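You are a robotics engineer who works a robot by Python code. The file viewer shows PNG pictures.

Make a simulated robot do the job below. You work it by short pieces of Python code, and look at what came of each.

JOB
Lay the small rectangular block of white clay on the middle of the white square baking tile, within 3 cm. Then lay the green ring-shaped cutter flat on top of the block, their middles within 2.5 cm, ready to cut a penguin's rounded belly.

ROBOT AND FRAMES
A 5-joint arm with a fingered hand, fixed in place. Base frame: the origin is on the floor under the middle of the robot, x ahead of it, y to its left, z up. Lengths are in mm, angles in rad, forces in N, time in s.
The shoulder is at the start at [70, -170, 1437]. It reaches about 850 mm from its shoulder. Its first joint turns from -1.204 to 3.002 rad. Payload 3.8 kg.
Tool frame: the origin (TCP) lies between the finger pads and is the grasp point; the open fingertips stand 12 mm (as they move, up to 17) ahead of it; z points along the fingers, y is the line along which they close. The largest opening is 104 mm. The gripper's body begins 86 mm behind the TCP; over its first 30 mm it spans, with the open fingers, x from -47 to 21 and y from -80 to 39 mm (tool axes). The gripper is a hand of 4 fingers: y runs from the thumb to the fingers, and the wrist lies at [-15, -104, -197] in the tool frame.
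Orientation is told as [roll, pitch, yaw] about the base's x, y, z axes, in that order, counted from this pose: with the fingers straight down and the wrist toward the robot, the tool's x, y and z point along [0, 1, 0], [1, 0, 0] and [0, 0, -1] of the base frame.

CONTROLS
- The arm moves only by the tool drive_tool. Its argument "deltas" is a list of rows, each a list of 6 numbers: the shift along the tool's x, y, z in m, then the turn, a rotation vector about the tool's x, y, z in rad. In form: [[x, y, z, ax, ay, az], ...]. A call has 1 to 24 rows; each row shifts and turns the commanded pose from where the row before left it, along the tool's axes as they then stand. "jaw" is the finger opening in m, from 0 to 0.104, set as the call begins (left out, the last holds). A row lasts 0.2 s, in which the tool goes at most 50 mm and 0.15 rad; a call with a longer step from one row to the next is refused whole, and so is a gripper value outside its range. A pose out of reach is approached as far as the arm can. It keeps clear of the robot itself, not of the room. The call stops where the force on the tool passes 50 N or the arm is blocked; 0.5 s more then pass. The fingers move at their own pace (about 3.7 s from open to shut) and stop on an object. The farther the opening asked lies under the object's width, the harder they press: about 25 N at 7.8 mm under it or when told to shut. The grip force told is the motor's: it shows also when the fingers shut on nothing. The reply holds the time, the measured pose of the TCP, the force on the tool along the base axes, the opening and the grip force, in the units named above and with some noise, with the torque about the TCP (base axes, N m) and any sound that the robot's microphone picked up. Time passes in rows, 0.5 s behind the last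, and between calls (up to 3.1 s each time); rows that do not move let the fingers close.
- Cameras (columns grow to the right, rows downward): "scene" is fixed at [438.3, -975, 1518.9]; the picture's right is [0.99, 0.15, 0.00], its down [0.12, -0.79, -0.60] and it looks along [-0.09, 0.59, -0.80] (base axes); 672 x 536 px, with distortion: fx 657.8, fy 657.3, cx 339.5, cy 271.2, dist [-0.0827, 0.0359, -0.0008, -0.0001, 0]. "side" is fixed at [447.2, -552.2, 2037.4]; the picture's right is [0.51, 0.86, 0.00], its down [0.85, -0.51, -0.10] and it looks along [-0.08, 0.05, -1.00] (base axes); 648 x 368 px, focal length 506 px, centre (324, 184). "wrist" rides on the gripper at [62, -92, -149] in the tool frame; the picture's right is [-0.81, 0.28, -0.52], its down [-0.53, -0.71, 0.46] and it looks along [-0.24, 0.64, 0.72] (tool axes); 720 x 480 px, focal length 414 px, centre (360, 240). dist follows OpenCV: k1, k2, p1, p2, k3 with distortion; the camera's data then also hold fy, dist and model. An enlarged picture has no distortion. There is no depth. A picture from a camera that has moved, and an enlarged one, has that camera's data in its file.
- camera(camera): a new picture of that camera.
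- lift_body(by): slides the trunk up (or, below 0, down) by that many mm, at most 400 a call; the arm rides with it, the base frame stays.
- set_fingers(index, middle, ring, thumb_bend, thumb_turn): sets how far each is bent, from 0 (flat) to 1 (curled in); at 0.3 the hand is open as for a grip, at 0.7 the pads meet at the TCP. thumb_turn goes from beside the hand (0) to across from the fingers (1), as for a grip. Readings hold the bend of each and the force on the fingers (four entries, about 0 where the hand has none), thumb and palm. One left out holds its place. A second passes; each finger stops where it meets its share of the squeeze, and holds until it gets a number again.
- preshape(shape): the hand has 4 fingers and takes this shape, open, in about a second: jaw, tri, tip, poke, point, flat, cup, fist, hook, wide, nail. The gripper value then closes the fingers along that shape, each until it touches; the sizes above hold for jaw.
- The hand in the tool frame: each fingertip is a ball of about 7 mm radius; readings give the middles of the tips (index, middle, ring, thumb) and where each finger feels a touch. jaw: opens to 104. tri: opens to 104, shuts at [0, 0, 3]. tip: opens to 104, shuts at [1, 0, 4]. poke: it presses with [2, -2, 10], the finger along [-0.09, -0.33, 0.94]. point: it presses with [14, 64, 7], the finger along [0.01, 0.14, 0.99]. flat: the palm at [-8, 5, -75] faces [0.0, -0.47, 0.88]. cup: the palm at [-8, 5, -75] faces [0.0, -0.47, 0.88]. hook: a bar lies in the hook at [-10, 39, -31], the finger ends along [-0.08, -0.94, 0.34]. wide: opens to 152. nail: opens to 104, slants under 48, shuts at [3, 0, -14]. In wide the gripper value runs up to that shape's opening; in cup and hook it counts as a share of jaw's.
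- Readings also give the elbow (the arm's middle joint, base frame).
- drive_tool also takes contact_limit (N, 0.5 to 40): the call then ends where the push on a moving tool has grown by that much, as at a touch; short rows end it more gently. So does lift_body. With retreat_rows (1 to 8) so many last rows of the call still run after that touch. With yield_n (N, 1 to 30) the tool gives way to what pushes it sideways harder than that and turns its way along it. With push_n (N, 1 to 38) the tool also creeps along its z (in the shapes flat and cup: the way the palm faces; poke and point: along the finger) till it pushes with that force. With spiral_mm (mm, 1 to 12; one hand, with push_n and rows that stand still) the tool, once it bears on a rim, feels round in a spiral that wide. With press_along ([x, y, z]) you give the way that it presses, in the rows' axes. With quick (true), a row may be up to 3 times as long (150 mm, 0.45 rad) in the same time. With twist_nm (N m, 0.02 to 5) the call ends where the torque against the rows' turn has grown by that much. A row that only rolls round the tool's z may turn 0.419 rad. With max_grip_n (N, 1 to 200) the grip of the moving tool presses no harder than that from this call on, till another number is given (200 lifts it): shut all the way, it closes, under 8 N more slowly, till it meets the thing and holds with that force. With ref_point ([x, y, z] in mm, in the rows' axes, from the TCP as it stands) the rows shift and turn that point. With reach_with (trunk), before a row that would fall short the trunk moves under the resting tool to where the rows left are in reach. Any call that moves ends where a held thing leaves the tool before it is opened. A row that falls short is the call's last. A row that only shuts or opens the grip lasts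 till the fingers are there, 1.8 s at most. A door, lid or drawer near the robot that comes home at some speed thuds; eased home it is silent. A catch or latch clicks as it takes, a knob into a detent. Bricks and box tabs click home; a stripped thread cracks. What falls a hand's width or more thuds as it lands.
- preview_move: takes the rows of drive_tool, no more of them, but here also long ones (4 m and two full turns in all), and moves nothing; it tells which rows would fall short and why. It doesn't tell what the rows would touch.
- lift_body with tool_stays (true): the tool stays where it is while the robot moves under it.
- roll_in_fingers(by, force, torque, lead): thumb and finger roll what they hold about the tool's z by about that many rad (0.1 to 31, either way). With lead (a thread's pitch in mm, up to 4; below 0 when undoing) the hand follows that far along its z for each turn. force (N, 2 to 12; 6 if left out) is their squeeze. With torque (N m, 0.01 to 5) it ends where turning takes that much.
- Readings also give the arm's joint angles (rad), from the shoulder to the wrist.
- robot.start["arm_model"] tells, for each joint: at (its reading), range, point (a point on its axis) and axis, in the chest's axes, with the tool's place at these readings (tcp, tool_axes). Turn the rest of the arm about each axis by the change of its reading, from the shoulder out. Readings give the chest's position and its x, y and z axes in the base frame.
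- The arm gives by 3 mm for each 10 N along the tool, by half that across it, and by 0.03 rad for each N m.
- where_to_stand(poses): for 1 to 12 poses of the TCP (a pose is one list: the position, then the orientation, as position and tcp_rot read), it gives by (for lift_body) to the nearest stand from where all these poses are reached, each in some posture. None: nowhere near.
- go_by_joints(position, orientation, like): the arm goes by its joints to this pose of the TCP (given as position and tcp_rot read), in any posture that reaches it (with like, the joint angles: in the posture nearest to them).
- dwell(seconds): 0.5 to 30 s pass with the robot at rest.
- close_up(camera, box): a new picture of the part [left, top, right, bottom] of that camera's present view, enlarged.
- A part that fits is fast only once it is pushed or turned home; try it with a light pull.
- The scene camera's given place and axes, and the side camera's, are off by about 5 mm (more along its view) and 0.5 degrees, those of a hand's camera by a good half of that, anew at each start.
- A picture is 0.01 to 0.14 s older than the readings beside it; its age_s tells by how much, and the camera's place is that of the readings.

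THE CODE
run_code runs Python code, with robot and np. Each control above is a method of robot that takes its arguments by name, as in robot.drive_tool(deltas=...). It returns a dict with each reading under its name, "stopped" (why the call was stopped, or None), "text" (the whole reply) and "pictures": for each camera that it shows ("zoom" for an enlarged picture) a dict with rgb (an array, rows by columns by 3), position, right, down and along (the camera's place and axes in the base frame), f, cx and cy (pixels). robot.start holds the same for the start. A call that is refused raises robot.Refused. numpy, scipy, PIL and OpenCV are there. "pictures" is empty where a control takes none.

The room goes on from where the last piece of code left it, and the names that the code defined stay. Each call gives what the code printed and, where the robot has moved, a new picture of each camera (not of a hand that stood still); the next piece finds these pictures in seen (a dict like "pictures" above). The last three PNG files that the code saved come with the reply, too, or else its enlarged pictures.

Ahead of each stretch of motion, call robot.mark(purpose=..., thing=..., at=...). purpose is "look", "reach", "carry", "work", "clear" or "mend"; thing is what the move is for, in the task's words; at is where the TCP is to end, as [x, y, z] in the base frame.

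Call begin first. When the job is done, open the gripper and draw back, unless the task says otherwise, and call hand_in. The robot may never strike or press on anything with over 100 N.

Request:
begin()

```text
The code runs in /workdir/runs/start0.
time: 0.0
position: [217.1, -305.1, 910.3]
tcp_rot: [0.001, 0.001, 0.0]
ft_force: [-0.1, -0.9, -0.5]
torque: [0.04, -0.02, -0.02]
gripper_width: 103.8
grasp_force: 0.0
shape: jaw
bend: [0.3, 0.3, 0.3, 0.3, 0.97]
finger forces: [0.1, 0.1, 0.1, 0.1, 0.0, 0.1]
fingertips: [[6.4, 57.2, 2.5], [-11.1, 59.6, 4.5], [-28.5, 59.2, -0.1], [0.5, -58.9, 2.3]]
joint angles: [-0.925, 0.745, 0.0, 2.103, 0.0, -0.531, 0.745]
elbow: [-109.7, -402.3, 1263.1]
trunk travel left (down, up): [-889.0, 51.0]
chest position: [0.9, -0.6, 1437.3]
chest axes: [[1.0, 0.0, 0.0], [0.0, 1.0, 0.0002], [0.0, -0.0002, 1.0]]
at 0 s; pictures: scene, wrist, side
```

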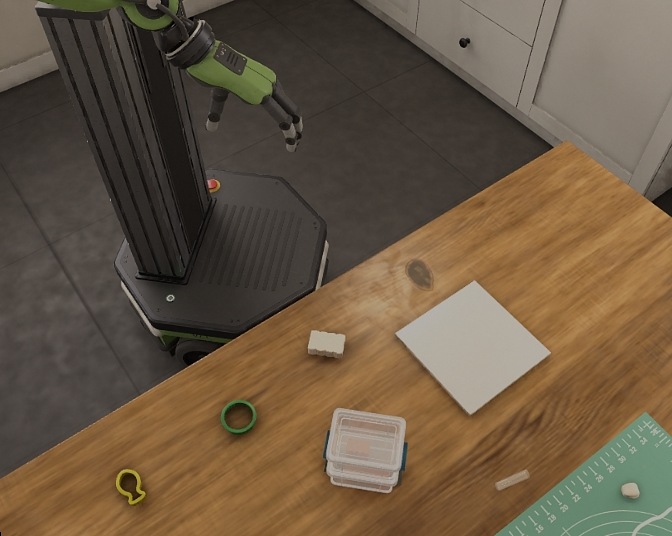

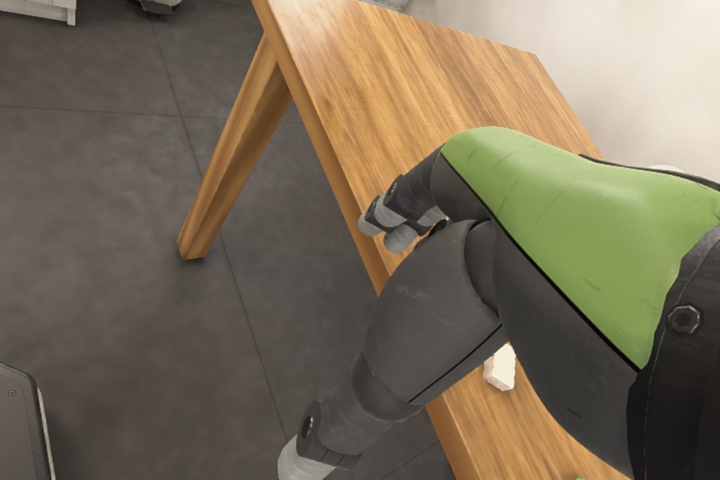

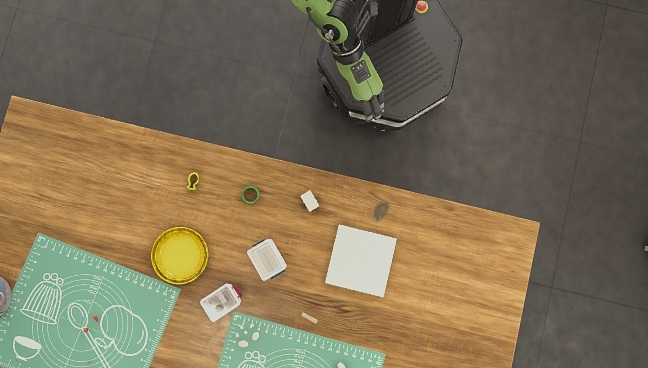

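```python
import numpy as np, json
from PIL import Image
S=robot.start
print({k:(v if k not in('pictures','text') else None) for k,v in S.items()})
for c,p in S['pictures'].items():
    print(c,{k:v for k,v in p.items() if k!='rgb'})
Z={}
Z['sb']=robot.close_up(camera='scene',box=[285,310,369,377])['pictures']['zoom']
Z['sr']=robot.close_up(camera='scene',box=[197,383,281,450])['pictures']['zoom']
Z['tb']=robot.close_up(camera='side',box=[230,165,338,226])['pictures']['zoom']
for k,p in Z.items():
    print(k,p['rgb'].shape,{a:v for a,v in p.items() if a!='rgb'})
```

```text
{'stopped': None, 'text': None, 'time': 0.0, 'position': [217.1, -305.1, 910.3], 'tcp_rot': [0.001, 0.001, 0.0], 'ft_force': [-0.1, -0.9, -0.5], 'torque': [0.04, -0.02, -0.02], 'gripper_width': 103.8, 'grasp_force': 0.0, 'shape': 'jaw', 'bend': [0.3, 0.3, 0.3, 0.3, 0.97], 'finger forces': [0.1, 0.1, 0.1, 0.1, 0.0, 0.1], 'fingertips': [[6.4, 57.2, 2.5], [-11.1, 59.6, 4.5], [-28.5, 59.2, -0.1], [0.5, -58.9, 2.3]], 'joint angles': [-0.925, 0.745, 0.0, 2.103, 0.0, -0.531, 0.745], 'elbow': [-109.7, -402.3, 1263.1], 'trunk travel left (down, up)': [-889.0, 51.0], 'chest position': [0.9, -0.6, 1437.3], 'chest axes': [[1.0, 0.0, 0.0], [0.0, 1.0, 0.0002], [0.0, -0.0002, 1.0]], 'pictures': None, 'arm_model': {'at': [-0.9259, 0.74595, 0.0, 2.10242, 0.0, -0.5311, 0.74595], 'range': [[-1.15192, 2.96706], [-0.40143, 2.56563], [0.0, 0.0], [0.03491, 2.51327], [0.0, 0.0], [-2.00713, 2.00713], [-3.00197, 3.00197]], 'point': [[70.0, -100.1, 0.1], [70.0, -169.3, 0.1], [10.2, -238.4, -44.9], [-111.4, -399.7, -173.4], [-43.4, -385.9, -238.9], [113.8, -319.6, -328.6], [146.9, -319.6, -372.5]], 'axis': [[0.0, -1.0, 0.0002], [-0.6011, 0.0002, 0.7992], [0.0, 0.0, 0.0], [0.5424, -0.7343, 0.4081], [0.0, 0.0, 0.0], [0.5424, -0.7343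, 0.4081], [0.6014, 0.0002, -0.7989]], 'slides': [False, False, False, False, False, False, False], 'tcp': [218.2, -304.5, -525.9], 'tool_axes': [[-0.0002, 1.0, 0.0001], [1.0, 0.0002, -0.0005], [-0.0005, 0.0001, -1.0]]}}
scene {'position': array([ 438.3, -975. , 1518.9]), 'right': array([0.989 , 0.1482, 0.    ]), 'down': array([ 0.1187, -0.7918, -0.5992]), 'along': array([-0.0888,  0.5926, -0.8006]), 'f': 657.8, 'cx': 339.5, 'cy': 271.2, 'fy': 657.3, 'dist': array([-0.0827,  0.0359, -0.0008, -0.0001,  0.    ]), 'model': 'radial', 'age_s': 0.064}
wrist {'position': array([ 125.5, -244. , 1059.6]), 'right': array([ 0.2761, -0.8106,  0.5164]), 'down': array([-0.7129, -0.5331, -0.4556]), 'along': array([ 0.6447, -0.2422, -0.7251]), 'f': 414.0, 'cx': 360.0, 'cy': 240.0, 'age_s': 0.047}
side {'position': array([ 447.2, -552.2, 2037.4]), 'right': array([0.5128, 0.8585, 0.    ]), 'down': array([ 0.8544, -0.5103, -0.0975]), 'along': array([-0.0837,  0.05  , -0.9952]), 'f': 505.5, 'cx': 324.0, 'cy': 184.0, 'age_s': 0.077}
sb (538, 672, 3) {'position': array([ 438.3, -975. , 1518.9]), 'right': array([0.989 , 0.1482, 0.    ]), 'down': array([ 0.1187, -0.7918, -0.5992]), 'along': array([-0.0888,  0.5926, -0.8006]), 'f': 5244.5, 'cx': 435.9, 'cy': -309.5, 'age_s': 0.064}
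sr (538, 672, 3) {'position': array([ 438.3, -975. , 1518.9]), 'right': array([0.989 , 0.1482, 0.    ]), 'down': array([ 0.1187, -0.7918, -0.5992]), 'along': array([-0.0888,  0.5926, -0.8006]), 'f': 5160.3, 'cx': 1130.5, 'cy': -881.1, 'age_s': 0.064}
tb (368, 648, 3) {'position': array([ 447.2, -552.2, 2037.4]), 'right': array([0.5128, 0.8585, 0.    ]), 'down': array([ 0.8544, -0.5103, -0.0975]), 'along': array([-0.0837,  0.05  , -0.9952]), 'f': 3033.2, 'cx': 564.0, 'cy': 115.0, 'age_s': 0.077}
at 0 s; pictures: 002_zoom.png, 003_zoom.png, 004_zoom.png
```

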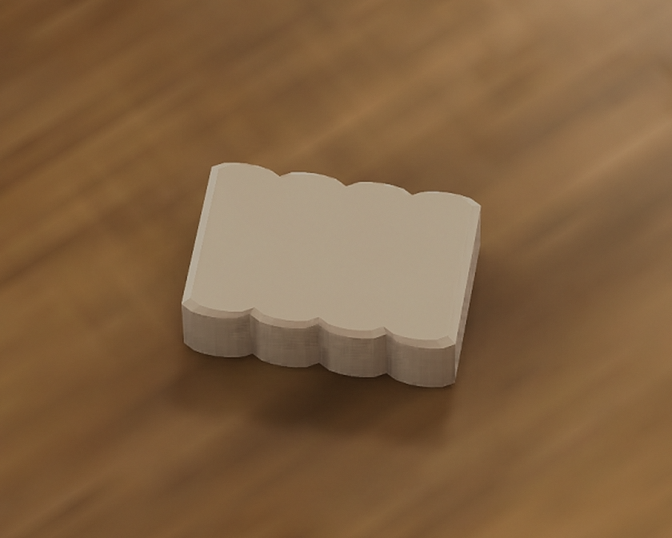

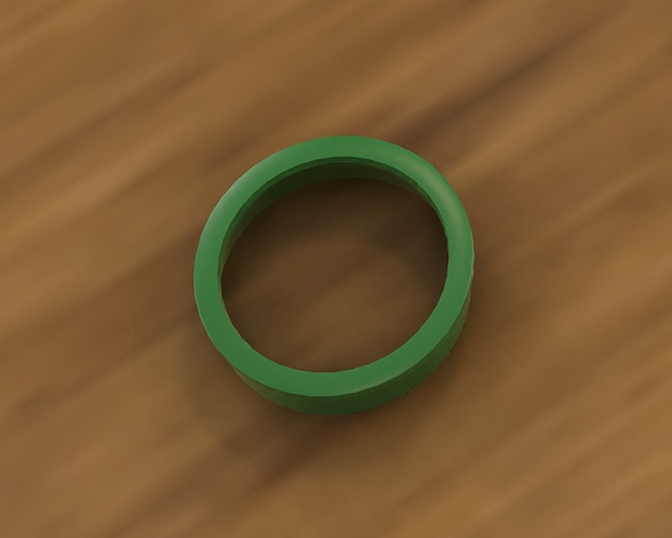

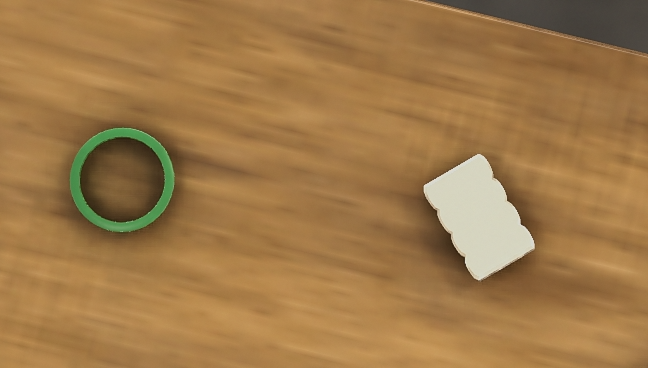

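```python
Z['st']=robot.close_up(camera='scene',box=[380,272,568,422])['pictures']['zoom']
Z['tt']=robot.close_up(camera='side',box=[280,215,442,307])['pictures']['zoom']
Z['wb']=robot.close_up(camera='wrist',box=[440,325,560,405])['pictures']['zoom']
for k in ['st','tt','wb']:
    p=Z[k];print(k,p['rgb'].shape,{a:v for a,v in p.items() if a!='rgb'})
```

```text
st (538, 672, 3) {'position': array([ 438.3, -975. , 1518.9]), 'right': array([0.989 , 0.1482, 0.    ]), 'down': array([ 0.1187, -0.7918, -0.5992]), 'along': array([-0.0888,  0.5926, -0.8006]), 'f': 2311.4, 'cx': -142.5, 'cy': -1.9, 'age_s': 0.064}
tt (368, 648, 3) {'position': array([ 447.2, -552.2, 2037.4]), 'right': array([0.5128, 0.8585, 0.    ]), 'down': array([ 0.8544, -0.5103, -0.0975]), 'along': array([-0.0837,  0.05  , -0.9952]), 'f': 2022.1, 'cx': 176.0, 'cy': -124.0, 'age_s': 0.077}
wb (480, 720, 3) {'position': array([ 125.5, -244. , 1059.6]), 'right': array([ 0.2761, -0.8106,  0.5164]), 'down': array([-0.7129, -0.5331, -0.4556]), 'along': array([ 0.6447, -0.2422, -0.7251]), 'f': 2483.9, 'cx': -480.0, 'cy': -510.0, 'age_s': 0.047}
at 0 s; pictures: 005_zoom.png, 006_zoom.png, 007_zoom.png
```

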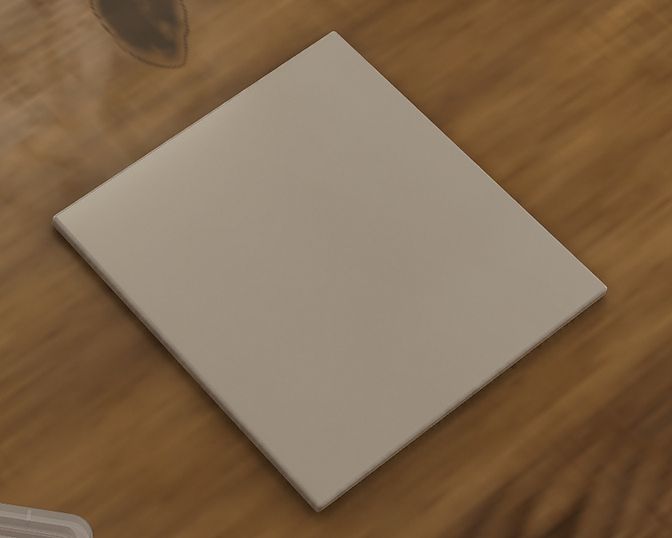

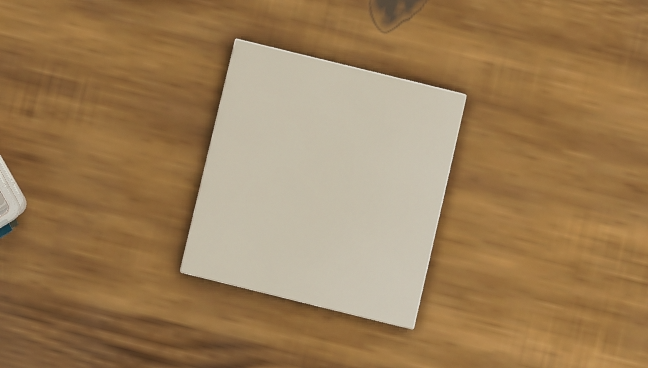

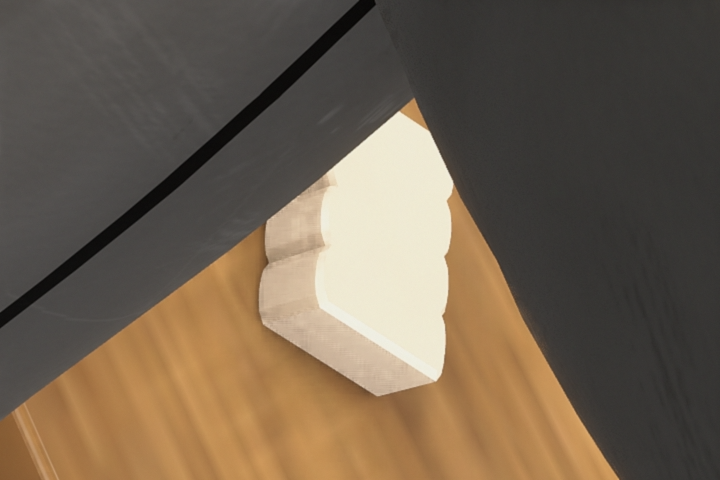

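```python
def ray(p,u,v):
    d=np.array(p['along'])+np.array(p['right'])*(u-p['cx'])/p['f']+np.array(p['down'])*(v-p['cy'])/p.get('fy',p['f'])
    return np.array(p['position'],float),d/np.linalg.norm(d)
def tri(*obs):
    A=np.zeros((3,3));b=np.zeros(3);R=[]
    for p,u,v in obs:
        o,d=ray(p,u,v);M=np.eye(3)-np.outer(d,d);A+=M;b+=M@o;R.append((o,M))
    x=np.linalg.solve(A,b)
    return x.round(1),[round(float(np.linalg.norm(M@(x-o))),1) for o,M in R]
def onz(p,u,v,z):
    o,d=ray(p,u,v);return o+d*(z-o[2])/d[2]
def proj(p,X):
    d=np.array(X,float)-p['position'];z=d@p['along']
    return np.array([p['cx']+p['f']*(d@p['right'])/z,p['cy']+p.get('fy',p['f'])*(d@p['down'])/z])
tile=[]
for a,b in [((53,218),(236,39)),((334,31),(466,95)),((607,289),(414,329)),((318,505),(180,272))]:
    r=tri((Z['st'],*a),(Z['tt'],*b));print(r);tile.append(r[0])
tile=np.array(tile);print(tile.mean(0),[np.linalg.norm(tile[i]-tile[i-1]) for i in range(4)])
print('block')
blk=[]
for a,b in [((183,303),(423,187)),((213,165),(482,153)),((481,205),(535,247)),((455,346),(478,281))]:
    r=tri((Z['sb'],*a),(Z['tb'],*b));print(r);blk.append(r[0])
blk=np.array(blk);print(blk.mean(0),[np.linalg.norm(blk[i]-blk[i-1]) for i in range(4)])
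print(tri((Z['sb'],183,303),(Z['tb'],423,187),(Z['wb'],437,381)))
print(tri((Z['sb'],213,165),(Z['tb'],482,153),(Z['wb'],320,308)))
print(tri((Z['sb'],184,343),(Z['wb'],379,396)))
print(tri((Z['sb'],183,303),(Z['wb'],437,381)))
print('ring',tri((Z['sr'],334,266),(Z['tb'],122,180)))
```

```text
(array([ 445.7, -508.6,  763.9]), [2.0, 2.0])
(array([ 549.6, -402.5,  761.8]), [2.1, 2.1])
(array([ 655.7, -505.4,  758.1]), [3.0, 3.0])
(array([ 550.2, -612.3,  764.8]), [3.2, 3.2])
[ 550.3  -507.2   762.15] [np.float64(147.22346959639282), np.float64(148.51542007481922), np.float64(147.84894318188412), np.float64(150.34210986945737)]
block
(array([ 335.4, -554.9,  777.1]), [1.6, 1.6])
(array([ 335.4, -526.5,  774.1]), [1.7, 1.7])
(array([ 380.5, -527.5,  774. ]), [1.7, 1.7])
(array([ 380.4, -555.2,  775.2]), [1.9, 1.9])
[ 357.925 -541.025  775.1  ] [np.float64(45.041092349098285), np.float64(28.558011135231364), np.float64(45.111195949564475), np.float64(27.7261609315102)]
(array([ 333.6, -552.4,  767.2]), [2.8, 3.5, 2.0])
(array([ 333.8, -524.8,  767. ]), [2.3, 3.0, 2.0])
(array([ 331.5, -550.3,  754.9]), [0.8, 0.8])
(array([ 331.7, -550.1,  767.7]), [0.9, 0.9])
ring (array([ 268.5, -661.3,  775.3]), [1.4, 1.4])
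at 0 s; pictures: none, as the robot has not moved
```

```python
Z['sf']=robot.close_up(camera='scene',box=[195,75,315,171])['pictures']['zoom']
Z['tf']=robot.close_up(camera='side',box=[320,65,428,126])['pictures']['zoom']
Z['wf']=robot.close_up(camera='wrist',box=[330,165,480,265])['pictures']['zoom']
from scipy.spatial.transform import Rotation as Ro
R0=np.array([[0,1,0],[1,0,0],[0,0,-1]],float).T
def Rof(rpy): return Ro.from_euler('xyz',rpy).as_matrix()@R0
def tips(r): return np.array(r['position'])+np.array(r['fingertips'])@Rof(r['tcp_rot']).T
for k in ['sf','tf','wf']:
    print(k,[proj(Z[k],t).round(1) for t in tips(S)],Z[k]['f'])
print(tips(S))
```

```text
sf [array([556.6, 335.4]), array([553.2, 389.8]), array([537.1, 423.7]), array([ 99.6, 304. ])] 3613.1
tf [array([363.8, 275.2]), array([327.2, 305. ]), array([288.5, 324.4]), array([192.2,  27.2])] 3033.2
wf [array([207.5, 289.9]), array([326.5, 367. ]), array([469.2, 432.4]), array([-130.4, 1424.8])] 1987.2
[[ 274.2974778  -298.6975032   907.74920251]
 [ 276.6954591  -316.19549445  905.72930452]
 [ 276.3000419  -333.60008575  910.31229993]
 [ 158.19772995 -304.59770025  908.05940229]]
at 0 s; pictures: 008_zoom.png, 009_zoom.png, 010_zoom.png
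```

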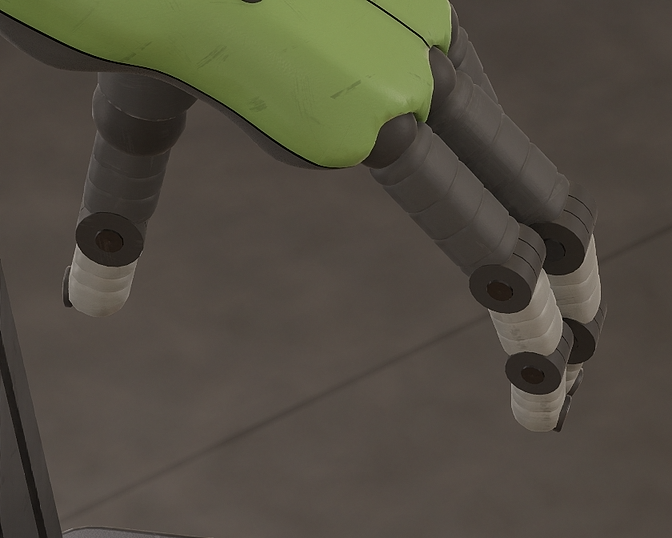

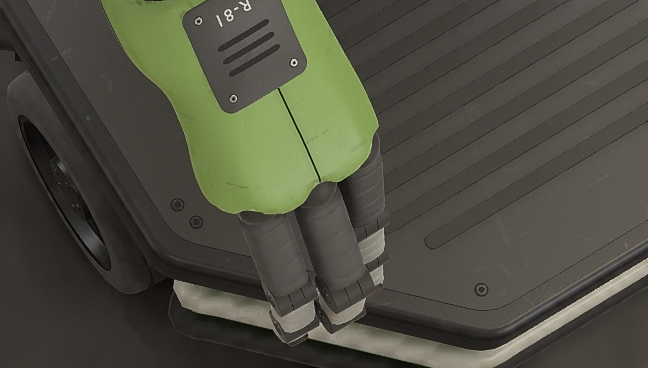

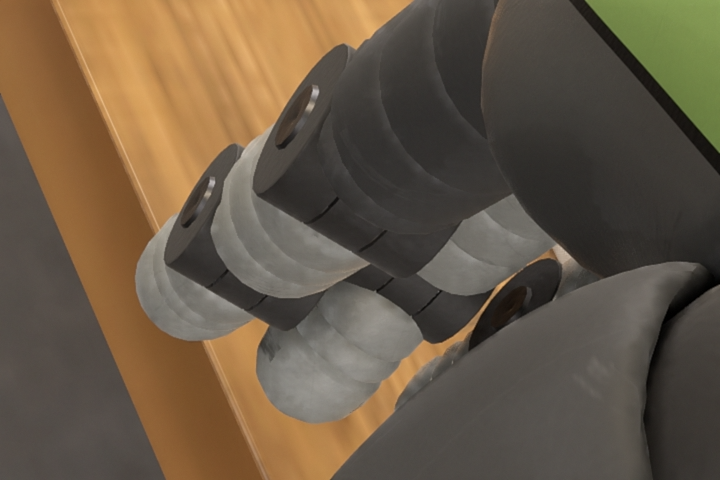

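```python
Z['sc']=robot.close_up(camera='scene',box=[520,110,632,200])['pictures']['zoom']
Z['tc']=robot.close_up(camera='side',box=[480,195,588,256])['pictures']['zoom']
Z['wr']=robot.close_up(camera='wrist',box=[440,360,620,480])['pictures']['zoom']
```

```text
at 0 s; pictures: 011_zoom.png, 012_zoom.png, 013_zoom.png
```

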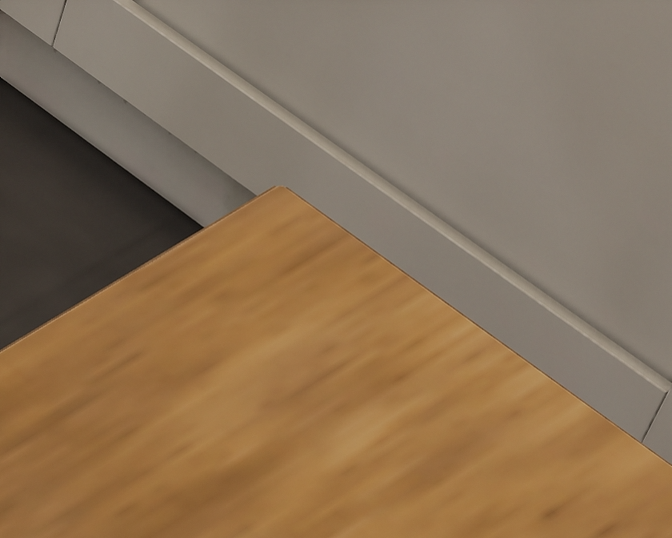

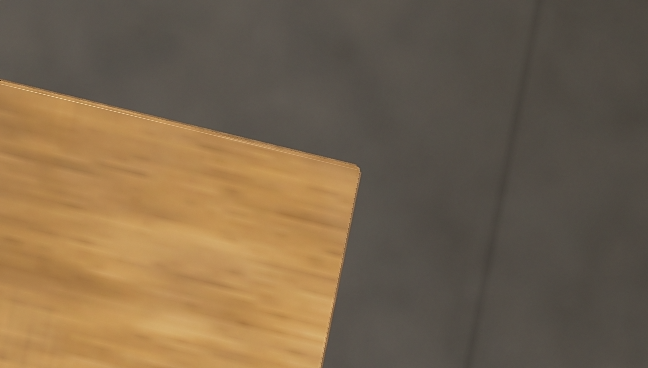

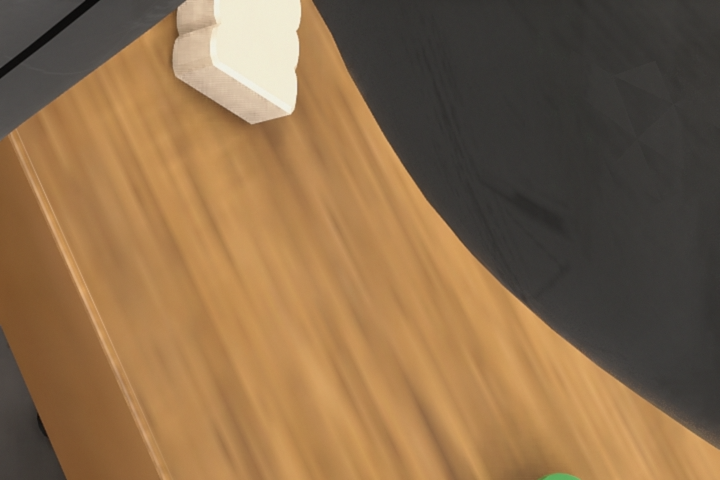

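```python
from scipy.optimize import least_squares
def corr(p,c):
    # c: 3 shift (camera axes), 3 rot (camera axes)
    M=np.array([p['right'],p['down'],p['along']]).T
    U,_,Vt=np.linalg.svd(M);M=U@Vt
    M2=M@Ro.from_rotvec(c[3:]).as_matrix()
    q=dict(p);q['position']=np.array(p['position'])+M@c[:3];q['right'],q['down'],q['along']=M2.T
    return q
names=['zt','ht','hb','hr','tx','ty','ta','ts','bx','by','ba','bl','bw','rx','ry','cx','cy','rr']
x0=dict(zt=752,ht=6,hb=13,hr=12,tx=550,ty=-507,ta=np.pi/4,ts=150,bx=358,by=-540,ba=0,bl=45,bw=28,rx=268,ry=-660,cx=700,cy=-100,rr=22)
def rect(x,y,a,l,w,z,sx,sy):
    return np.array([x+np.cos(a)*sx*l/2-np.sin(a)*sy*w/2,y+np.sin(a)*sx*l/2+np.cos(a)*sy*w/2,z])
T=lambda m,sx,sy:rect(m['tx'],m['ty'],m['ta'],m['ts'],m['ts'],m['zt']+m['ht'],sx,sy)
Tb=lambda m,sx,sy:rect(m['tx'],m['ty'],m['ta'],m['ts'],m['ts'],m['zt'],sx,sy)
B=lambda m,sx,sy,t=1:rect(m['bx'],m['by'],m['ba'],m['bl'],m['bw'],m['zt']+m['hb']*t,sx,sy)
tp=tips(S)
OBS=[('st',lambda m:T(m,-1,1),(52,219),1.5),('st',lambda m:T(m,1,1),(334,30),1.5),('st',lambda m:T(m,1,-1),(608,289),1.5),('st',lambda m:T(m,-1,-1),(318,503),2),('st',lambda m:Tb(m,-1,-1),(318,513),2),
('tt',lambda m:T(m,-1,1),(235.5,38.5),1.5),('tt',lambda m:T(m,1,1),(466.5,95),1.5),('tt',lambda m:T(m,1,-1),(414,329),1.5),('tt',lambda m:T(m,-1,-1),(180,272),1.5),
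('sb',lambda m:B(m,-1,-1),(182,304),3),('sb',lambda m:B(m,-1,1),(212,167),3),('sb',lambda m:B(m,1,1),(481,205),3),('sb',lambda m:B(m,1,-1),(455,346),3),
('sb',lambda m:B(m,-1,-1,0),(184,343),3),('sb',lambda m:B(m,1,-1,0),(455,382),3),
('tb',lambda m:B(m,-1,-1),(423,187),2),('tb',lambda m:B(m,-1,1),(482,153),2),('tb',lambda m:B(m,1,1),(535,247),2),('tb',lambda m:B(m,1,-1),(478,281),2),
('wb',lambda m:B(m,-1,-1),(437,381),3),('wb',lambda m:B(m,-1,1),(320,308),3),('wb',lambda m:B(m,-1,-1,0),(379,396),3),('wb',lambda m:B(m,-1,1,0),(262,323),3),
('sr',lambda m:np.array([m['rx'],m['ry'],m['zt']+m['hr']]),(334,266),3),('tb',lambda m:np.array([m['rx'],m['ry'],m['zt']+m['hr']]),(122,180),2),
('sc',lambda m:np.array([m['cx'],m['cy'],m['zt']-1]),(281,183),5),('tc',lambda m:np.array([m['cx'],m['cy'],m['zt']-1]),(361.5,166),4),
('sf',lambda m:tp[3],(99,291),5),('sf',lambda m:tp[2],(536,407),5),
('wf',lambda m:tp[0],(197,281),6),('wf',lambda m:tp[1],(316,362),6),
('tf',lambda m:tp[2],(291,326),7),
]
EXTRA=[]
def unpack(x):
    return dict(zip(names,x[:len(names)])),dict(zip('stw',x[len(names):].reshape(3,6)))
def res(x):
    m,C=unpack(x);r=[]
    for k,f,uv,s in OBS: r+=list((proj(corr(Z[k],C[k[0]]),f(m))-uv)/s)
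    for k,sc in zip('stw',[1,1,.55]): r+=list(C[k]/(np.array([4,4,7,.007,.007,.007])*sc))
    for f in EXTRA: r+=list(np.atleast_1d(f(m,C)))
    r.append((m['rr']-22)/5)
    return np.array(r)
def fit():
    global M,C
    sol=least_squares(res,np.r_[[x0[n] for n in names],np.zeros(18)],x_scale='jac')
    M,C=unpack(sol.x);sd=np.sqrt(np.diag(np.linalg.inv(sol.jac.T@sol.jac)))
    for n,s in zip(names,sd):print(n,round(M[n],3),'+-',round(s,2))
    print({k:v.round(4) for k,v in C.items()},sol.cost);print(sol.fun.round(1))
fit()
q=corr(Z['sr'],C['s']);zz=M['zt']+M['hr']
print([np.linalg.norm(onz(q,u,v,zz)[:2]-[M['rx'],M['ry']]) for u,v in [(194,275),(473,255),(345,135),(325,398),(220,275),(447,255),(340,157),(325,372)]])
print(onz(q,325,416,M['zt']),onz(q,325,398,zz),onz(q,345,179,M['zt']),onz(q,340,157,zz))
```

```text
zt 752.15 +- 1.52
ht 4.22 +- 1.3
hb 12.805 +- 0.53
hr 9.33 +- 2.34
tx 550.255 +- 1.84
ty -508.828 +- 1.84
ta 0.788 +- 0.0
ts 148.817 +- 0.84
bx 356.479 +- 1.17
by -540.806 +- 1.41
ba -0.015 +- 0.01
bl 45.821 +- 0.43
bw 27.212 +- 0.38
rx 265.193 +- 1.45
ry -661.364 +- 1.88
cx 703.901 +- 2.86
cy -71.205 +- 3.29
rr 22.0 +- 5.0
{'s': array([ 4.2850e-01,  1.9166e+00, -4.6369e+00, -2.8000e-03,  2.0000e-04,
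       -1.0000e-03]), 't': array([-1.8480e-01, -1.9440e-01,  4.5167e+00,  1.1000e-03, -8.0000e-04,
        6.3000e-03]), 'w': array([ 1.1587e+00,  8.1340e-01,  2.1976e+00,  8.0000e-04,  4.0000e-04,
       -4.0000e-04])} 7.132322231959221
[ 0.1 -1.1 -0.1  0.6 -0.2 -0.9  0.6  2.  -0.3 -0.6  0.2  0.2 -0.  -0.1
 -0.5  0.2  0.1 -0.1 -0.2  0.4  0.1 -0.3  0.  -0.1 -0.  -0.3  0.1  0.2
 -0.1  0.4  0.5 -0.5 -0.9  0.2  0.1  0.3  0.5 -0.3 -0.1  0.2 -0.2 -0.5
 -0.1  0.1  0.3 -0.  -0.1 -0.   0.1  0.1  0.  -0.2 -0.1  0.1  0.5 -0.4
  0.1  0.4 -0.   0.4  0.2 -0.  -0.2 -0.1  0.1  0.5 -0.7 -0.4  0.  -0.1
 -0.  -0.   0.6  0.2 -0.1  0.9  0.5  0.4  0.6  0.2  0.1 -0.1  0. ]
[np.float64(21.897870996242112), np.float64(21.86568978242385), np.float64(22.429283252971466), np.float64(21.891164930568895), np.float64(17.820256069805048), np.float64(17.78365485207105), np.float64(18.62290149814653), np.float64(17.629738270732563)]
[ 267.72780457 -682.15604601  752.1504152 ] [ 269.10332936 -682.90300552  761.48077021] [ 261.24580843 -642.57136236  752.1504152 ] [ 261.71008057 -643.06960575  761.48077021]
at 0 s; pictures: none, as the robot has not moved
```

```python
AM=S['arm_model'];at=np.array(AM['at']);PT=np.array(AM['point']);AX=np.array(AM['axis']);RG=np.array(AM['range'])
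act=[0,1,3,5,6]
def fk(q,chest,full=False):
    R=np.eye(3);t=np.zeros(3);P=[]
    for i in range(7):
        P.append(R@PT[i]+t+chest)
        if i in act:
            Ri=Ro.from_rotvec(AX[i]/np.linalg.norm(AX[i])*(q[i]-at[i])).as_matrix()
            t=t+R@(PT[i]-Ri@PT[i]);R=R@Ri
    p=R@np.array(AM['tcp'])+t+chest;Rt=R@np.array(AM['tool_axes']).T
    return (p,Rt,np.array(P)) if full else (p,Rt)
ch0=np.array([0,0,1437.3])
print(fk(S['joint angles'],ch0))
def q7(x):
    q=np.zeros(7);q[act]=x[:5];return q
def ik6(p,R,seed=None):
    def f(x):
        pp,RR=fk(q7(x),ch0+[0,0,x[5]*100]);return np.r_[(pp-p)/100,Ro.from_matrix(RR@R.T).as_rotvec()*3]
    s=least_squares(f,np.r_[at[act],0] if seed is None else seed,bounds=(np.r_[RG[act,0],-8.8],np.r_[RG[act,1],.5]))
    return s.x,np.linalg.norm(s.fun)
for nm,p in [('block',[356,-541,765]),('tile',[550,-509,770]),('ring',[265,-661,765])]:
    print(nm)
    for yaw in range(-110,31,10):
        x,e=ik6(np.array(p),Rof([0,0,np.radians(yaw)]))
        print(yaw,x.round(2),round(e,3))
```

```text
(array([ 218.70094425, -304.14193203,  911.6268536 ]), array([[-4.77733942e-04,  9.99999626e-01,  9.00078252e-04],
       [ 9.99999802e-01,  4.77262936e-04,  4.68075695e-04],
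       [ 4.67545784e-04,  9.00281657e-04, -9.99999615e-01]]))
block
-110 [ 0.05  0.62  1.24 -1.49  1.82 -1.18] 0.0
-100 [-0.01  0.64  1.29 -1.38  1.72 -1.12] 0.0
-90 [-0.07  0.65  1.3  -1.25  1.61 -1.03] 0.0
-80 [-0.11  0.65  1.28 -1.09  1.49 -0.88] 0.0
-70 [-0.12  0.63  1.2  -0.89  1.36 -0.66] 0.0
-60 [-0.07  0.59  1.   -0.64  1.18 -0.29] 0.0
-50 [ 0.23  0.5   0.29 -0.1   0.86  0.33] 0.038
-40 [ 0.12  0.5   0.47 -0.1   0.78  0.3 ] 0.23
-30 [-1.02  1.65  1.7  -0.43  2.09 -2.22] 0.0
-20 [-0.96  1.57  1.64 -0.27  1.86 -2.19] 0.0
-10 [-0.93  1.55  1.57 -0.11  1.69 -2.19] 0.0
0 [-0.92  1.55  1.51  0.06  1.55 -2.23] 0.0
10 [-0.93  1.58  1.44  0.23  1.44 -2.31] 0.0
20 [-0.94  1.62  1.38  0.4   1.34 -2.42] 0.0
30 [-0.96  1.66  1.32  0.56  1.24 -2.55] 0.0
tile
-110 [ 0.64  0.64  1.3  -1.94  1.51 -3.47] 0.551
-100 [ 0.63  0.65  1.36 -1.91  1.36 -3.64] 0.436
-90 [ 0.63  0.66  1.42 -1.87  1.2  -3.8 ] 0.293
-80 [ 0.63  0.66  1.45 -1.84  1.05 -3.95] 0.125
-70 [ 0.49  0.61  1.36 -1.56  1.01 -3.04] 0.0
-60 [ 0.41  0.55  1.11 -1.15  0.92 -1.92] 0.0
-50 [ 0.5   0.48  0.64 -0.68  0.74 -0.98] 0.0
-40 [ 0.76  0.45  0.03 -0.25  0.49 -0.7 ] 0.132
-30 [ 0.74  0.43  0.03 -0.19  0.36 -0.62] 0.387
-20 [-1.14  2.28  1.39 -0.09  2.59 -3.11] 0.0
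-10 [-1.01  2.21  1.39  0.05  2.36 -3.47] 0.0
0 [-0.92  2.17  1.35  0.22  2.17 -3.78] 0.0
10 [-0.86  2.16  1.28  0.41  2.02 -4.1 ] 0.0
20 [-0.81  2.17  1.19  0.63  1.9  -4.49] 0.0
30 [-0.76  2.21  1.06  0.9   1.81 -5.1 ] 0.0
ring
-110 [ 0.3   0.68  0.28 -0.72  1.67 -0.36] 0.0
-100 [ 0.26  0.67  0.27 -0.58  1.55 -0.25] 0.0
-90 [ 0.31  0.67  0.12 -0.36  1.38 -0.18] 0.0
-80 [ 0.32  0.66  0.03 -0.19  1.24 -0.14] 0.069
-70 [ 0.23  0.66  0.13 -0.1   1.16 -0.06] 0.178
-60 [ 0.05  0.66  0.37 -0.1   1.14 -0.06] 0.296
-50 [-1.09  1.5   1.38 -0.29  2.26 -1.95] 0.0
-40 [-0.98  1.41  1.31 -0.14  1.98 -1.9 ] 0.0
-30 [-0.93  1.37  1.23  0.03  1.79 -1.89] 0.0
-20 [-0.91  1.36  1.16  0.2   1.64 -1.95] 0.0
-10 [-0.91  1.38  1.09  0.38  1.52 -2.07] 0.0
0 [-0.93  1.42  1.02  0.55  1.42 -2.23] 0.0
10 [-0.94  1.46  0.95  0.72  1.32 -2.43] 0.0
20 [-0.97  1.51  0.88  0.9   1.22 -2.67] 0.0
30 [-1.    1.56  0.81  1.07  1.13 -2.93] 0.0
at 0 s; pictures: none, as the robot has not moved
```

```python
def ik5(p,dz,g=(0,0,1),seed=None):
    # g: the down direction in the tool frame
    g=np.array(g,float);g/=np.linalg.norm(g)
    def f(x):
        pp,RR=fk(q7(x),ch0+[0,0,dz]);return np.r_[(pp-p)/100,(RR@g-[0,0,-1])*3]
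    s=least_squares(f,seed,bounds=(RG[act,0],RG[act,1]))
    return s.x,np.linalg.norm(s.fun)
def rpy(R): return Ro.from_matrix(R@R0.T).as_euler('xyz')
rng=np.random.default_rng(0)
for dz in [-50,-75,-100,-125,-150,-200]:
    print('dz',dz)
    for nm,p in [('block',[356,-541,770]),('tile',[550,-509,775]),('ring',[265,-661,770])]:
        sols=[]
        for i in range(14):
            x,e=ik5(np.array(p),dz,seed=rng.uniform(RG[act,0],RG[act,1]) if i else np.array([0,.65,1.2,-1.2,1.5]))
            if e<.01 and not any(np.abs(x-s).max()<.05 for s in sols): sols.append(x)
        for s in sols: print('  ',nm,s.round(2),np.degrees(rpy(fk(q7(s),ch0+[0,0,dz])[1])).round(0))
sp=corr(S['pictures']['side'],C['t'])
print([onz(sp,u,v,800).round(0) for u,v in [(247,249),(269,238),(287,268),(265,281)]],onz(sp,193,181,760))
im=Image.fromarray(Z['sr']['rgb']).crop((170,115,500,440)).resize((990,975),Image.BICUBIC)
Image.fromarray((255*(np.array(im)/255.)**.6).astype('uint8')).save('ring.png')
```

```text
dz -50
   block [-0.11  0.62  1.15 -0.81  1.3 ] [ -0.   0. -66.]
   ring [ 0.4   0.69  0.21 -0.87  1.8 ] [  -0.    0. -124.]
dz -75
   block [-0.11  0.64  1.25 -1.02  1.44] [ -0.   0. -76.]
   tile [ 0.57  0.46  0.44 -0.54  0.68] [ -0.   0. -48.]
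   ring [ 0.52  0.71  0.11 -0.99  1.9 ] [  -0.    0. -136.]
dz -100
   block [-0.06  0.65  1.3  -1.28  1.63] [ -0.   0. -92.]
   block [ 0.29  0.57  0.89 -1.61  2.12] [  -0.    0. -138.]
   tile [ 0.48  0.48  0.7  -0.73  0.76] [ -0.   0. -51.]
   ring [ 0.61  0.74  0.04 -1.09  1.98] [  -0.    0. -146.]
dz -125
   tile [ 0.44  0.5   0.86 -0.87  0.82] [ -0.   0. -53.]
dz -150
   tile [ 0.42  0.52  0.97 -0.99  0.86] [ -0.   0. -56.]
dz -200
   tile [ 0.41  0.56  1.15 -1.2   0.94] [ -0.   0. -61.]
   ring [-0.91  1.38  1.1   0.35  1.54] [ -0.   0. -11.]
[array([ 380., -731.,  800.]), array([ 385., -672.,  800.]), array([ 469., -672.,  800.]), array([ 468., -733.,  800.])] [ 159.27814995 -767.97582258  760.        ]
at 0 s; pictures: ring.png
```

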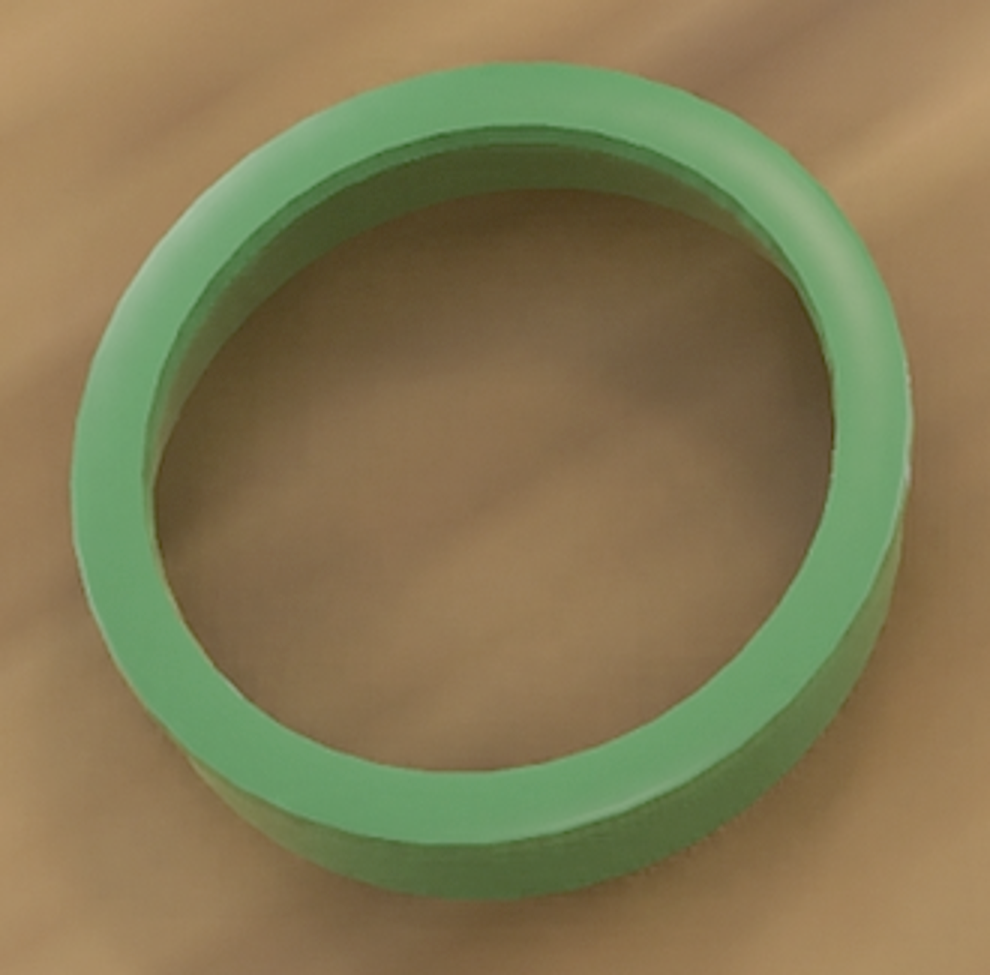

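```python
def ikn(p,R,dz,seed,wy=1.0):
    # exact position, nearest orientation (yaw weighted by wy)
    def f(x):
        pp,RR=fk(q7(x),ch0+[0,0,dz]);return np.r_[(pp-p)/2,Ro.from_matrix(RR@R.T).as_rotvec()*[1,1,wy]]
    s=least_squares(f,np.clip(seed,RG[act,0]+1e-4,RG[act,1]-1e-4),bounds=(RG[act,0],RG[act,1]),xtol=1e-12,ftol=1e-12)
    return s.x
for dz in [-60,-100,-140,-180]:
  print('dz',dz)
  for yaw in [-150,-130,-110,-90,-70,-50,-30,0]:
    x=ikn(np.array([265,-661,770]),Rof([0,0,np.radians(yaw)]),dz,np.array([0,.65,1.,-1.2,1.5]),3)
    pp,RR=fk(q7(x),ch0+[0,0,dz]);print(yaw,x.round(2),pp.round(0),'g in tool (deg)',np.degrees((RR.T@[0,0,-1])[:2]).round(1))
print(robot.where_to_stand(poses=[[356,-541,770,0,0,-1.585],[550,-509,775,0,0,-.89]])['text'])
```

```text
dz -60
-150 [ 0.48  0.69  0.11 -0.94  2.23] [ 265. -661.  770.] g in tool (deg) [-11.1   2. ]
-130 [ 0.45  0.7   0.16 -0.93  1.86] [ 265. -661.  770.] g in tool (deg) [-0.4  0. ]
-110 [ 0.08  0.71  0.71 -1.01  1.78] [ 265. -661.  770.] g in tool (deg) [ 0.7 -4.8]
-90 [-0.12  0.75  0.89 -0.8   1.65] [ 265. -661.  770.] g in tool (deg) [ 0.2 -5.7]
-70 [-0.25  0.79  0.93 -0.51  1.49] [ 265. -661.  770.] g in tool (deg) [ 0.3 -6.5]
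-50 [-0.3   0.81  0.86 -0.18  1.27] [ 265. -661.  770.] g in tool (deg) [ 1.9 -8.5]
-30 [-0.29  0.8   0.73  0.13  0.96] [ 265. -661.  770.] g in tool (deg) [  7.6 -11.9]
0 [-0.26  0.78  0.64  0.35  0.37] [ 265. -661.  770.] g in tool (deg) [27.1 -9.4]
dz -100
-150 [ 0.61  0.74  0.04 -1.1   2.05] [ 265. -661.  770.] g in tool (deg) [-2.1 -0. ]
-130 [ 0.24  0.72  0.63 -1.31  1.91] [ 265. -661.  770.] g in tool (deg) [ 2.4 -7.3]
-110 [-0.05  0.76  0.98 -1.2   1.85] [ 265. -661.  770.] g in tool (deg) [ 0.6 -9.1]
-90 [-0.26  0.83  1.14 -0.95  1.77] [ 265. -661.  770.] g in tool (deg) [-0.3 -9.2]
-70 [-0.41  0.89  1.16 -0.62  1.66] [ 265. -661.  770.] g in tool (deg) [-0.7 -8.5]
-50 [-0.48  0.93  1.08 -0.27  1.46] [ 265. -661.  770.] g in tool (deg) [ 0.4 -8.6]
-30 [-0.47  0.93  0.95  0.06  1.18] [ 265. -661.  770.] g in tool (deg) [  4.3 -10.8]
0 [-0.43  0.9   0.83  0.36  0.61] [ 265. -661.  770.] g in tool (deg) [ 21.1 -11.8]
dz -140
-150 [ 0.7   0.79  0.03 -1.26  1.91] [ 265. -661.  770.] g in tool (deg) [ 5.5 -0.8]
-130 [ 0.14  0.77  0.87 -1.51  1.94] [ 265. -661.  770.] g in tool (deg) [  2.4 -11.8]
-110 [-0.13  0.82  1.17 -1.36  1.89] [ 265. -661.  770.] g in tool (deg) [  0.8 -13.2]
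-90 [-0.39  0.91  1.33 -1.07  1.89] [ 265. -661.  770.] g in tool (deg) [ -1.3 -12.8]
-70 [-0.58  1.02  1.34 -0.68  1.87] [ 265. -661.  770.] g in tool (deg) [ -2.8 -10. ]
-50 [-0.66  1.08  1.25 -0.31  1.7 ] [ 265. -661.  770.] g in tool (deg) [-1.2 -7.5]
-30 [-0.65  1.09  1.12  0.02  1.42] [ 265. -661.  770.] g in tool (deg) [ 1.8 -8. ]
0 [-0.59  1.04  0.96  0.36  0.86] [ 265. -661.  770.] g in tool (deg) [ 15.  -10.7]
dz -180
-150 [ 0.53  0.8   0.42 -1.62  1.92] [ 265. -661.  770.] g in tool (deg) [ 8.3 -8.7]
-130 [ 0.1   0.81  1.03 -1.67  1.93] [ 265. -661.  770.] g in tool (deg) [  3.2 -15.3]
-110 [-0.18  0.88  1.31 -1.5   1.91] [ 265. -661.  770.] g in tool (deg) [  1.6 -17.1]
-90 [-0.51  1.02  1.49 -1.16  2.03] [ 265. -661.  770.] g in tool (deg) [ -2.7 -16.7]
-70 [-0.85  1.26  1.46 -0.63  2.25] [ 265. -661.  770.] g in tool (deg) [-7.  -8.7]
-50 [-0.93  1.35  1.36 -0.3   2.07] [ 265. -661.  770.] g in tool (deg) [-1.7 -3.2]
-30 [-0.89  1.33  1.23  0.02  1.74] [ 265. -661.  770.] g in tool (deg) [ 0.2 -1.3]
0 [-0.77  1.23  1.06  0.39  1.14] [ 265. -661.  770.] g in tool (deg) [ 8.6 -5.9]
by: None
at 0 s; pictures: scene, wrist, side
```

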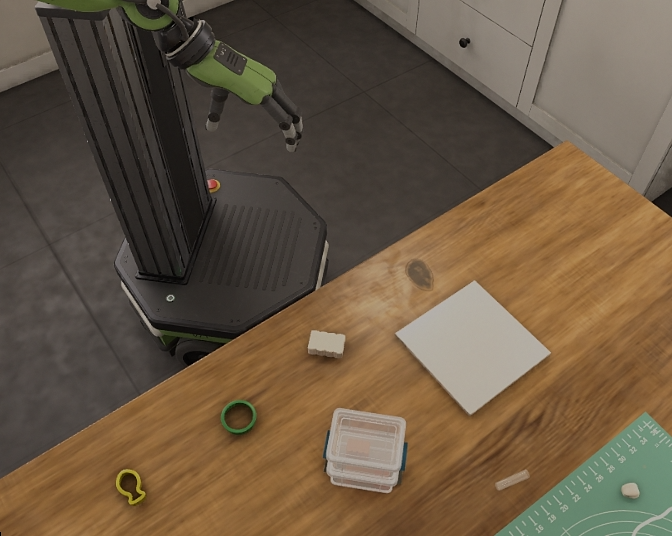

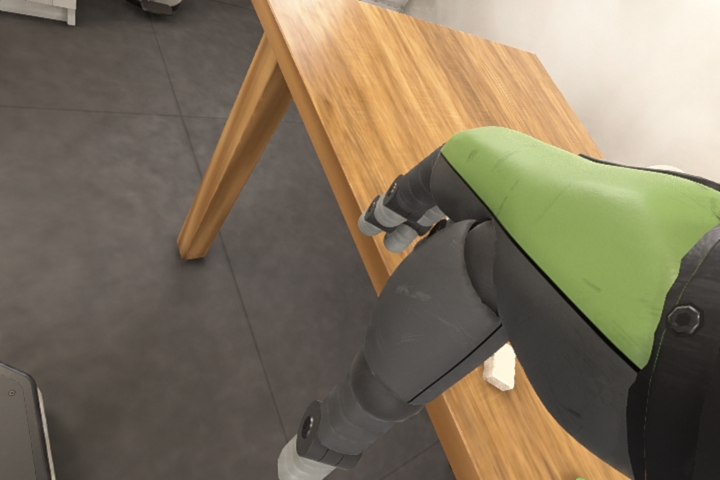

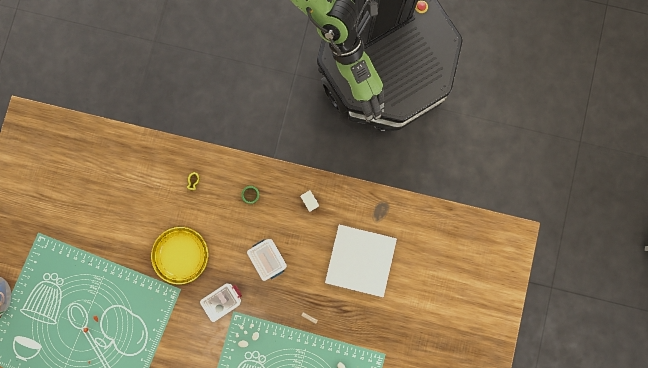

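```python
cur=S
def show(r,keys=('stopped','time','position','tcp_rot','ft_force','gripper_width','grasp_force','finger forces','fingertips','joint angles','chest position')):
    global cur
    cur=r
    for k in keys: print(k,r.get(k))
    for k in r:
        if k not in S and k not in keys: print(k,r[k])
def state(r=None):
    r=r or cur
    return np.array(r['position'],float),Rof(r['tcp_rot']),np.array(r['joint angles'])[act],r['chest position'][2]-ch0[2]
def rows_from(poses,p,R):
    rows=[]
    for pp,RR in poses:
        rows.append(list(R.T@(pp-p)/1000)+list(Ro.from_matrix(R.T@RR).as_rotvec()));p,R=pp,RR
    return [[float(a) for a in r] for r in rows]
def ease(n):
    s=np.arange(1,n+1)/n;return .5-.5*np.cos(np.pi*s)
def path_joint(pts,ss,x0_,x1_,R0_,R1_,dz,wo=1.0,verbose=True):
    out=[];x=x0_.copy();rv=Ro.from_matrix(R1_@R0_.T).as_rotvec()
    for p,s in zip(pts,ss):
        xr=x0_+(x1_-x0_)*s;Rr=Ro.from_rotvec(rv*s).as_matrix()@R0_
        def f(x):
            pp,RR=fk(q7(x),ch0+[0,0,dz]);return np.r_[(pp-p),(x-xr),wo*Ro.from_matrix(RR@Rr.T).as_rotvec()]
        x=least_squares(f,x,bounds=(RG[act,0],RG[act,1]),xtol=1e-12,ftol=1e-12).x
        pp,RR=fk(q7(x),ch0+[0,0,dz]);out.append((pp,RR))
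        if verbose: print(pp.round(0),np.degrees(rpy(RR)).round(1),x.round(2))
    return out
p,R,x,dz=state()
yawb=-np.pi/2+M['ba']
Rb=Rof([0,0,yawb])
pb=np.array([M['bx'],M['by'],769])-Rb@[-1,0,0]
xb,e=ik6(pb,Rb,np.array([-.07,.65,1.3,-1.25,1.61,-1]));print(xb,e)
ph=pb-[0,0,xb[5]*100]
ss=ease(18)
poses=path_joint([p+(ph-p)*s for s in ss],ss,x,xb[:5],R,Rb,dz,wo=2)
rows=rows_from(poses,p,R);a=np.array(rows);print(np.linalg.norm(a[:,:3],axis=1).max(),np.linalg.norm(a[:,3:],axis=1).max())
print(robot.preview_move(deltas=rows)['text'])
```

```text
[-0.05849752  0.64595954  1.30296645 -1.26512704  1.61772431 -1.00721221] 7.996513388041981e-13
[ 218. -307.  910.] [-0.   0.3 -0.6] [-0.92  0.75  2.1  -0.54  0.76]
[ 221. -312.  909.] [ 0.   0.7 -2.4] [-0.91  0.75  2.09 -0.56  0.79]
[ 227. -321.  908.] [-0.   1.3 -5.4] [-0.89  0.76  2.08 -0.59  0.84]
[ 234. -333.  906.] [-0.2  1.9 -9.6] [-0.86  0.77  2.06 -0.63  0.9 ]
[ 242. -347.  903.] [ -0.4   2.4 -15. ] [-0.83  0.77  2.04 -0.69  0.97]
[ 252. -364.  900.] [ -0.7   2.6 -21.3] [-0.78  0.77  2.01 -0.75  1.05]
[ 263. -383.  897.] [ -0.9   2.6 -28.4] [-0.73  0.77  1.97 -0.82  1.14]
[ 275. -402.  894.] [ -1.2   2.2 -36.2] [-0.66  0.76  1.92 -0.89  1.22]
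[ 287. -423.  890.] [ -1.3   1.7 -44.2] [-0.59  0.74  1.87 -0.96  1.29]
[ 299. -443.  886.] [ -1.3   1.1 -52.2] [-0.52  0.73  1.8  -1.03  1.36]
[ 311. -463.  883.] [ -1.3   0.6 -60.1] [-0.44  0.71  1.73 -1.09  1.42]
[ 322. -482.  880.] [ -1.2   0.2 -67.5] [-0.35  0.69  1.65 -1.15  1.47]
[ 332. -499.  877.] [ -1.   -0.1 -74.2] [-0.27  0.68  1.57 -1.2   1.51]
[ 341. -513.  874.] [ -0.8  -0.2 -80. ] [-0.2   0.66  1.48 -1.23  1.55]
[ 348. -525.  872.] [ -0.5  -0.2 -84.7] [-0.14  0.66  1.41 -1.25  1.58]
[ 353. -534.  871.] [ -0.3  -0.1 -88.1] [-0.1   0.65  1.35 -1.26  1.6 ]
[ 356. -539.  870.] [ -0.1  -0.  -90.1] [-0.07  0.65  1.32 -1.26  1.61]
[ 357. -541.  870.] [  0.    0.  -90.8] [-0.06  0.65  1.3  -1.27  1.62]
0.024079841934144565 0.14098214620800034
every row is in reach
fingertips at the last pose, as now bent (base frame): [[364.0, -599.0, 867.0], [347.0, -599.0, 866.0], [330.0, -599.0, 870.0], [359.0, -481.0, 868.0]]
at 0 s; pictures: scene, wrist, side
```

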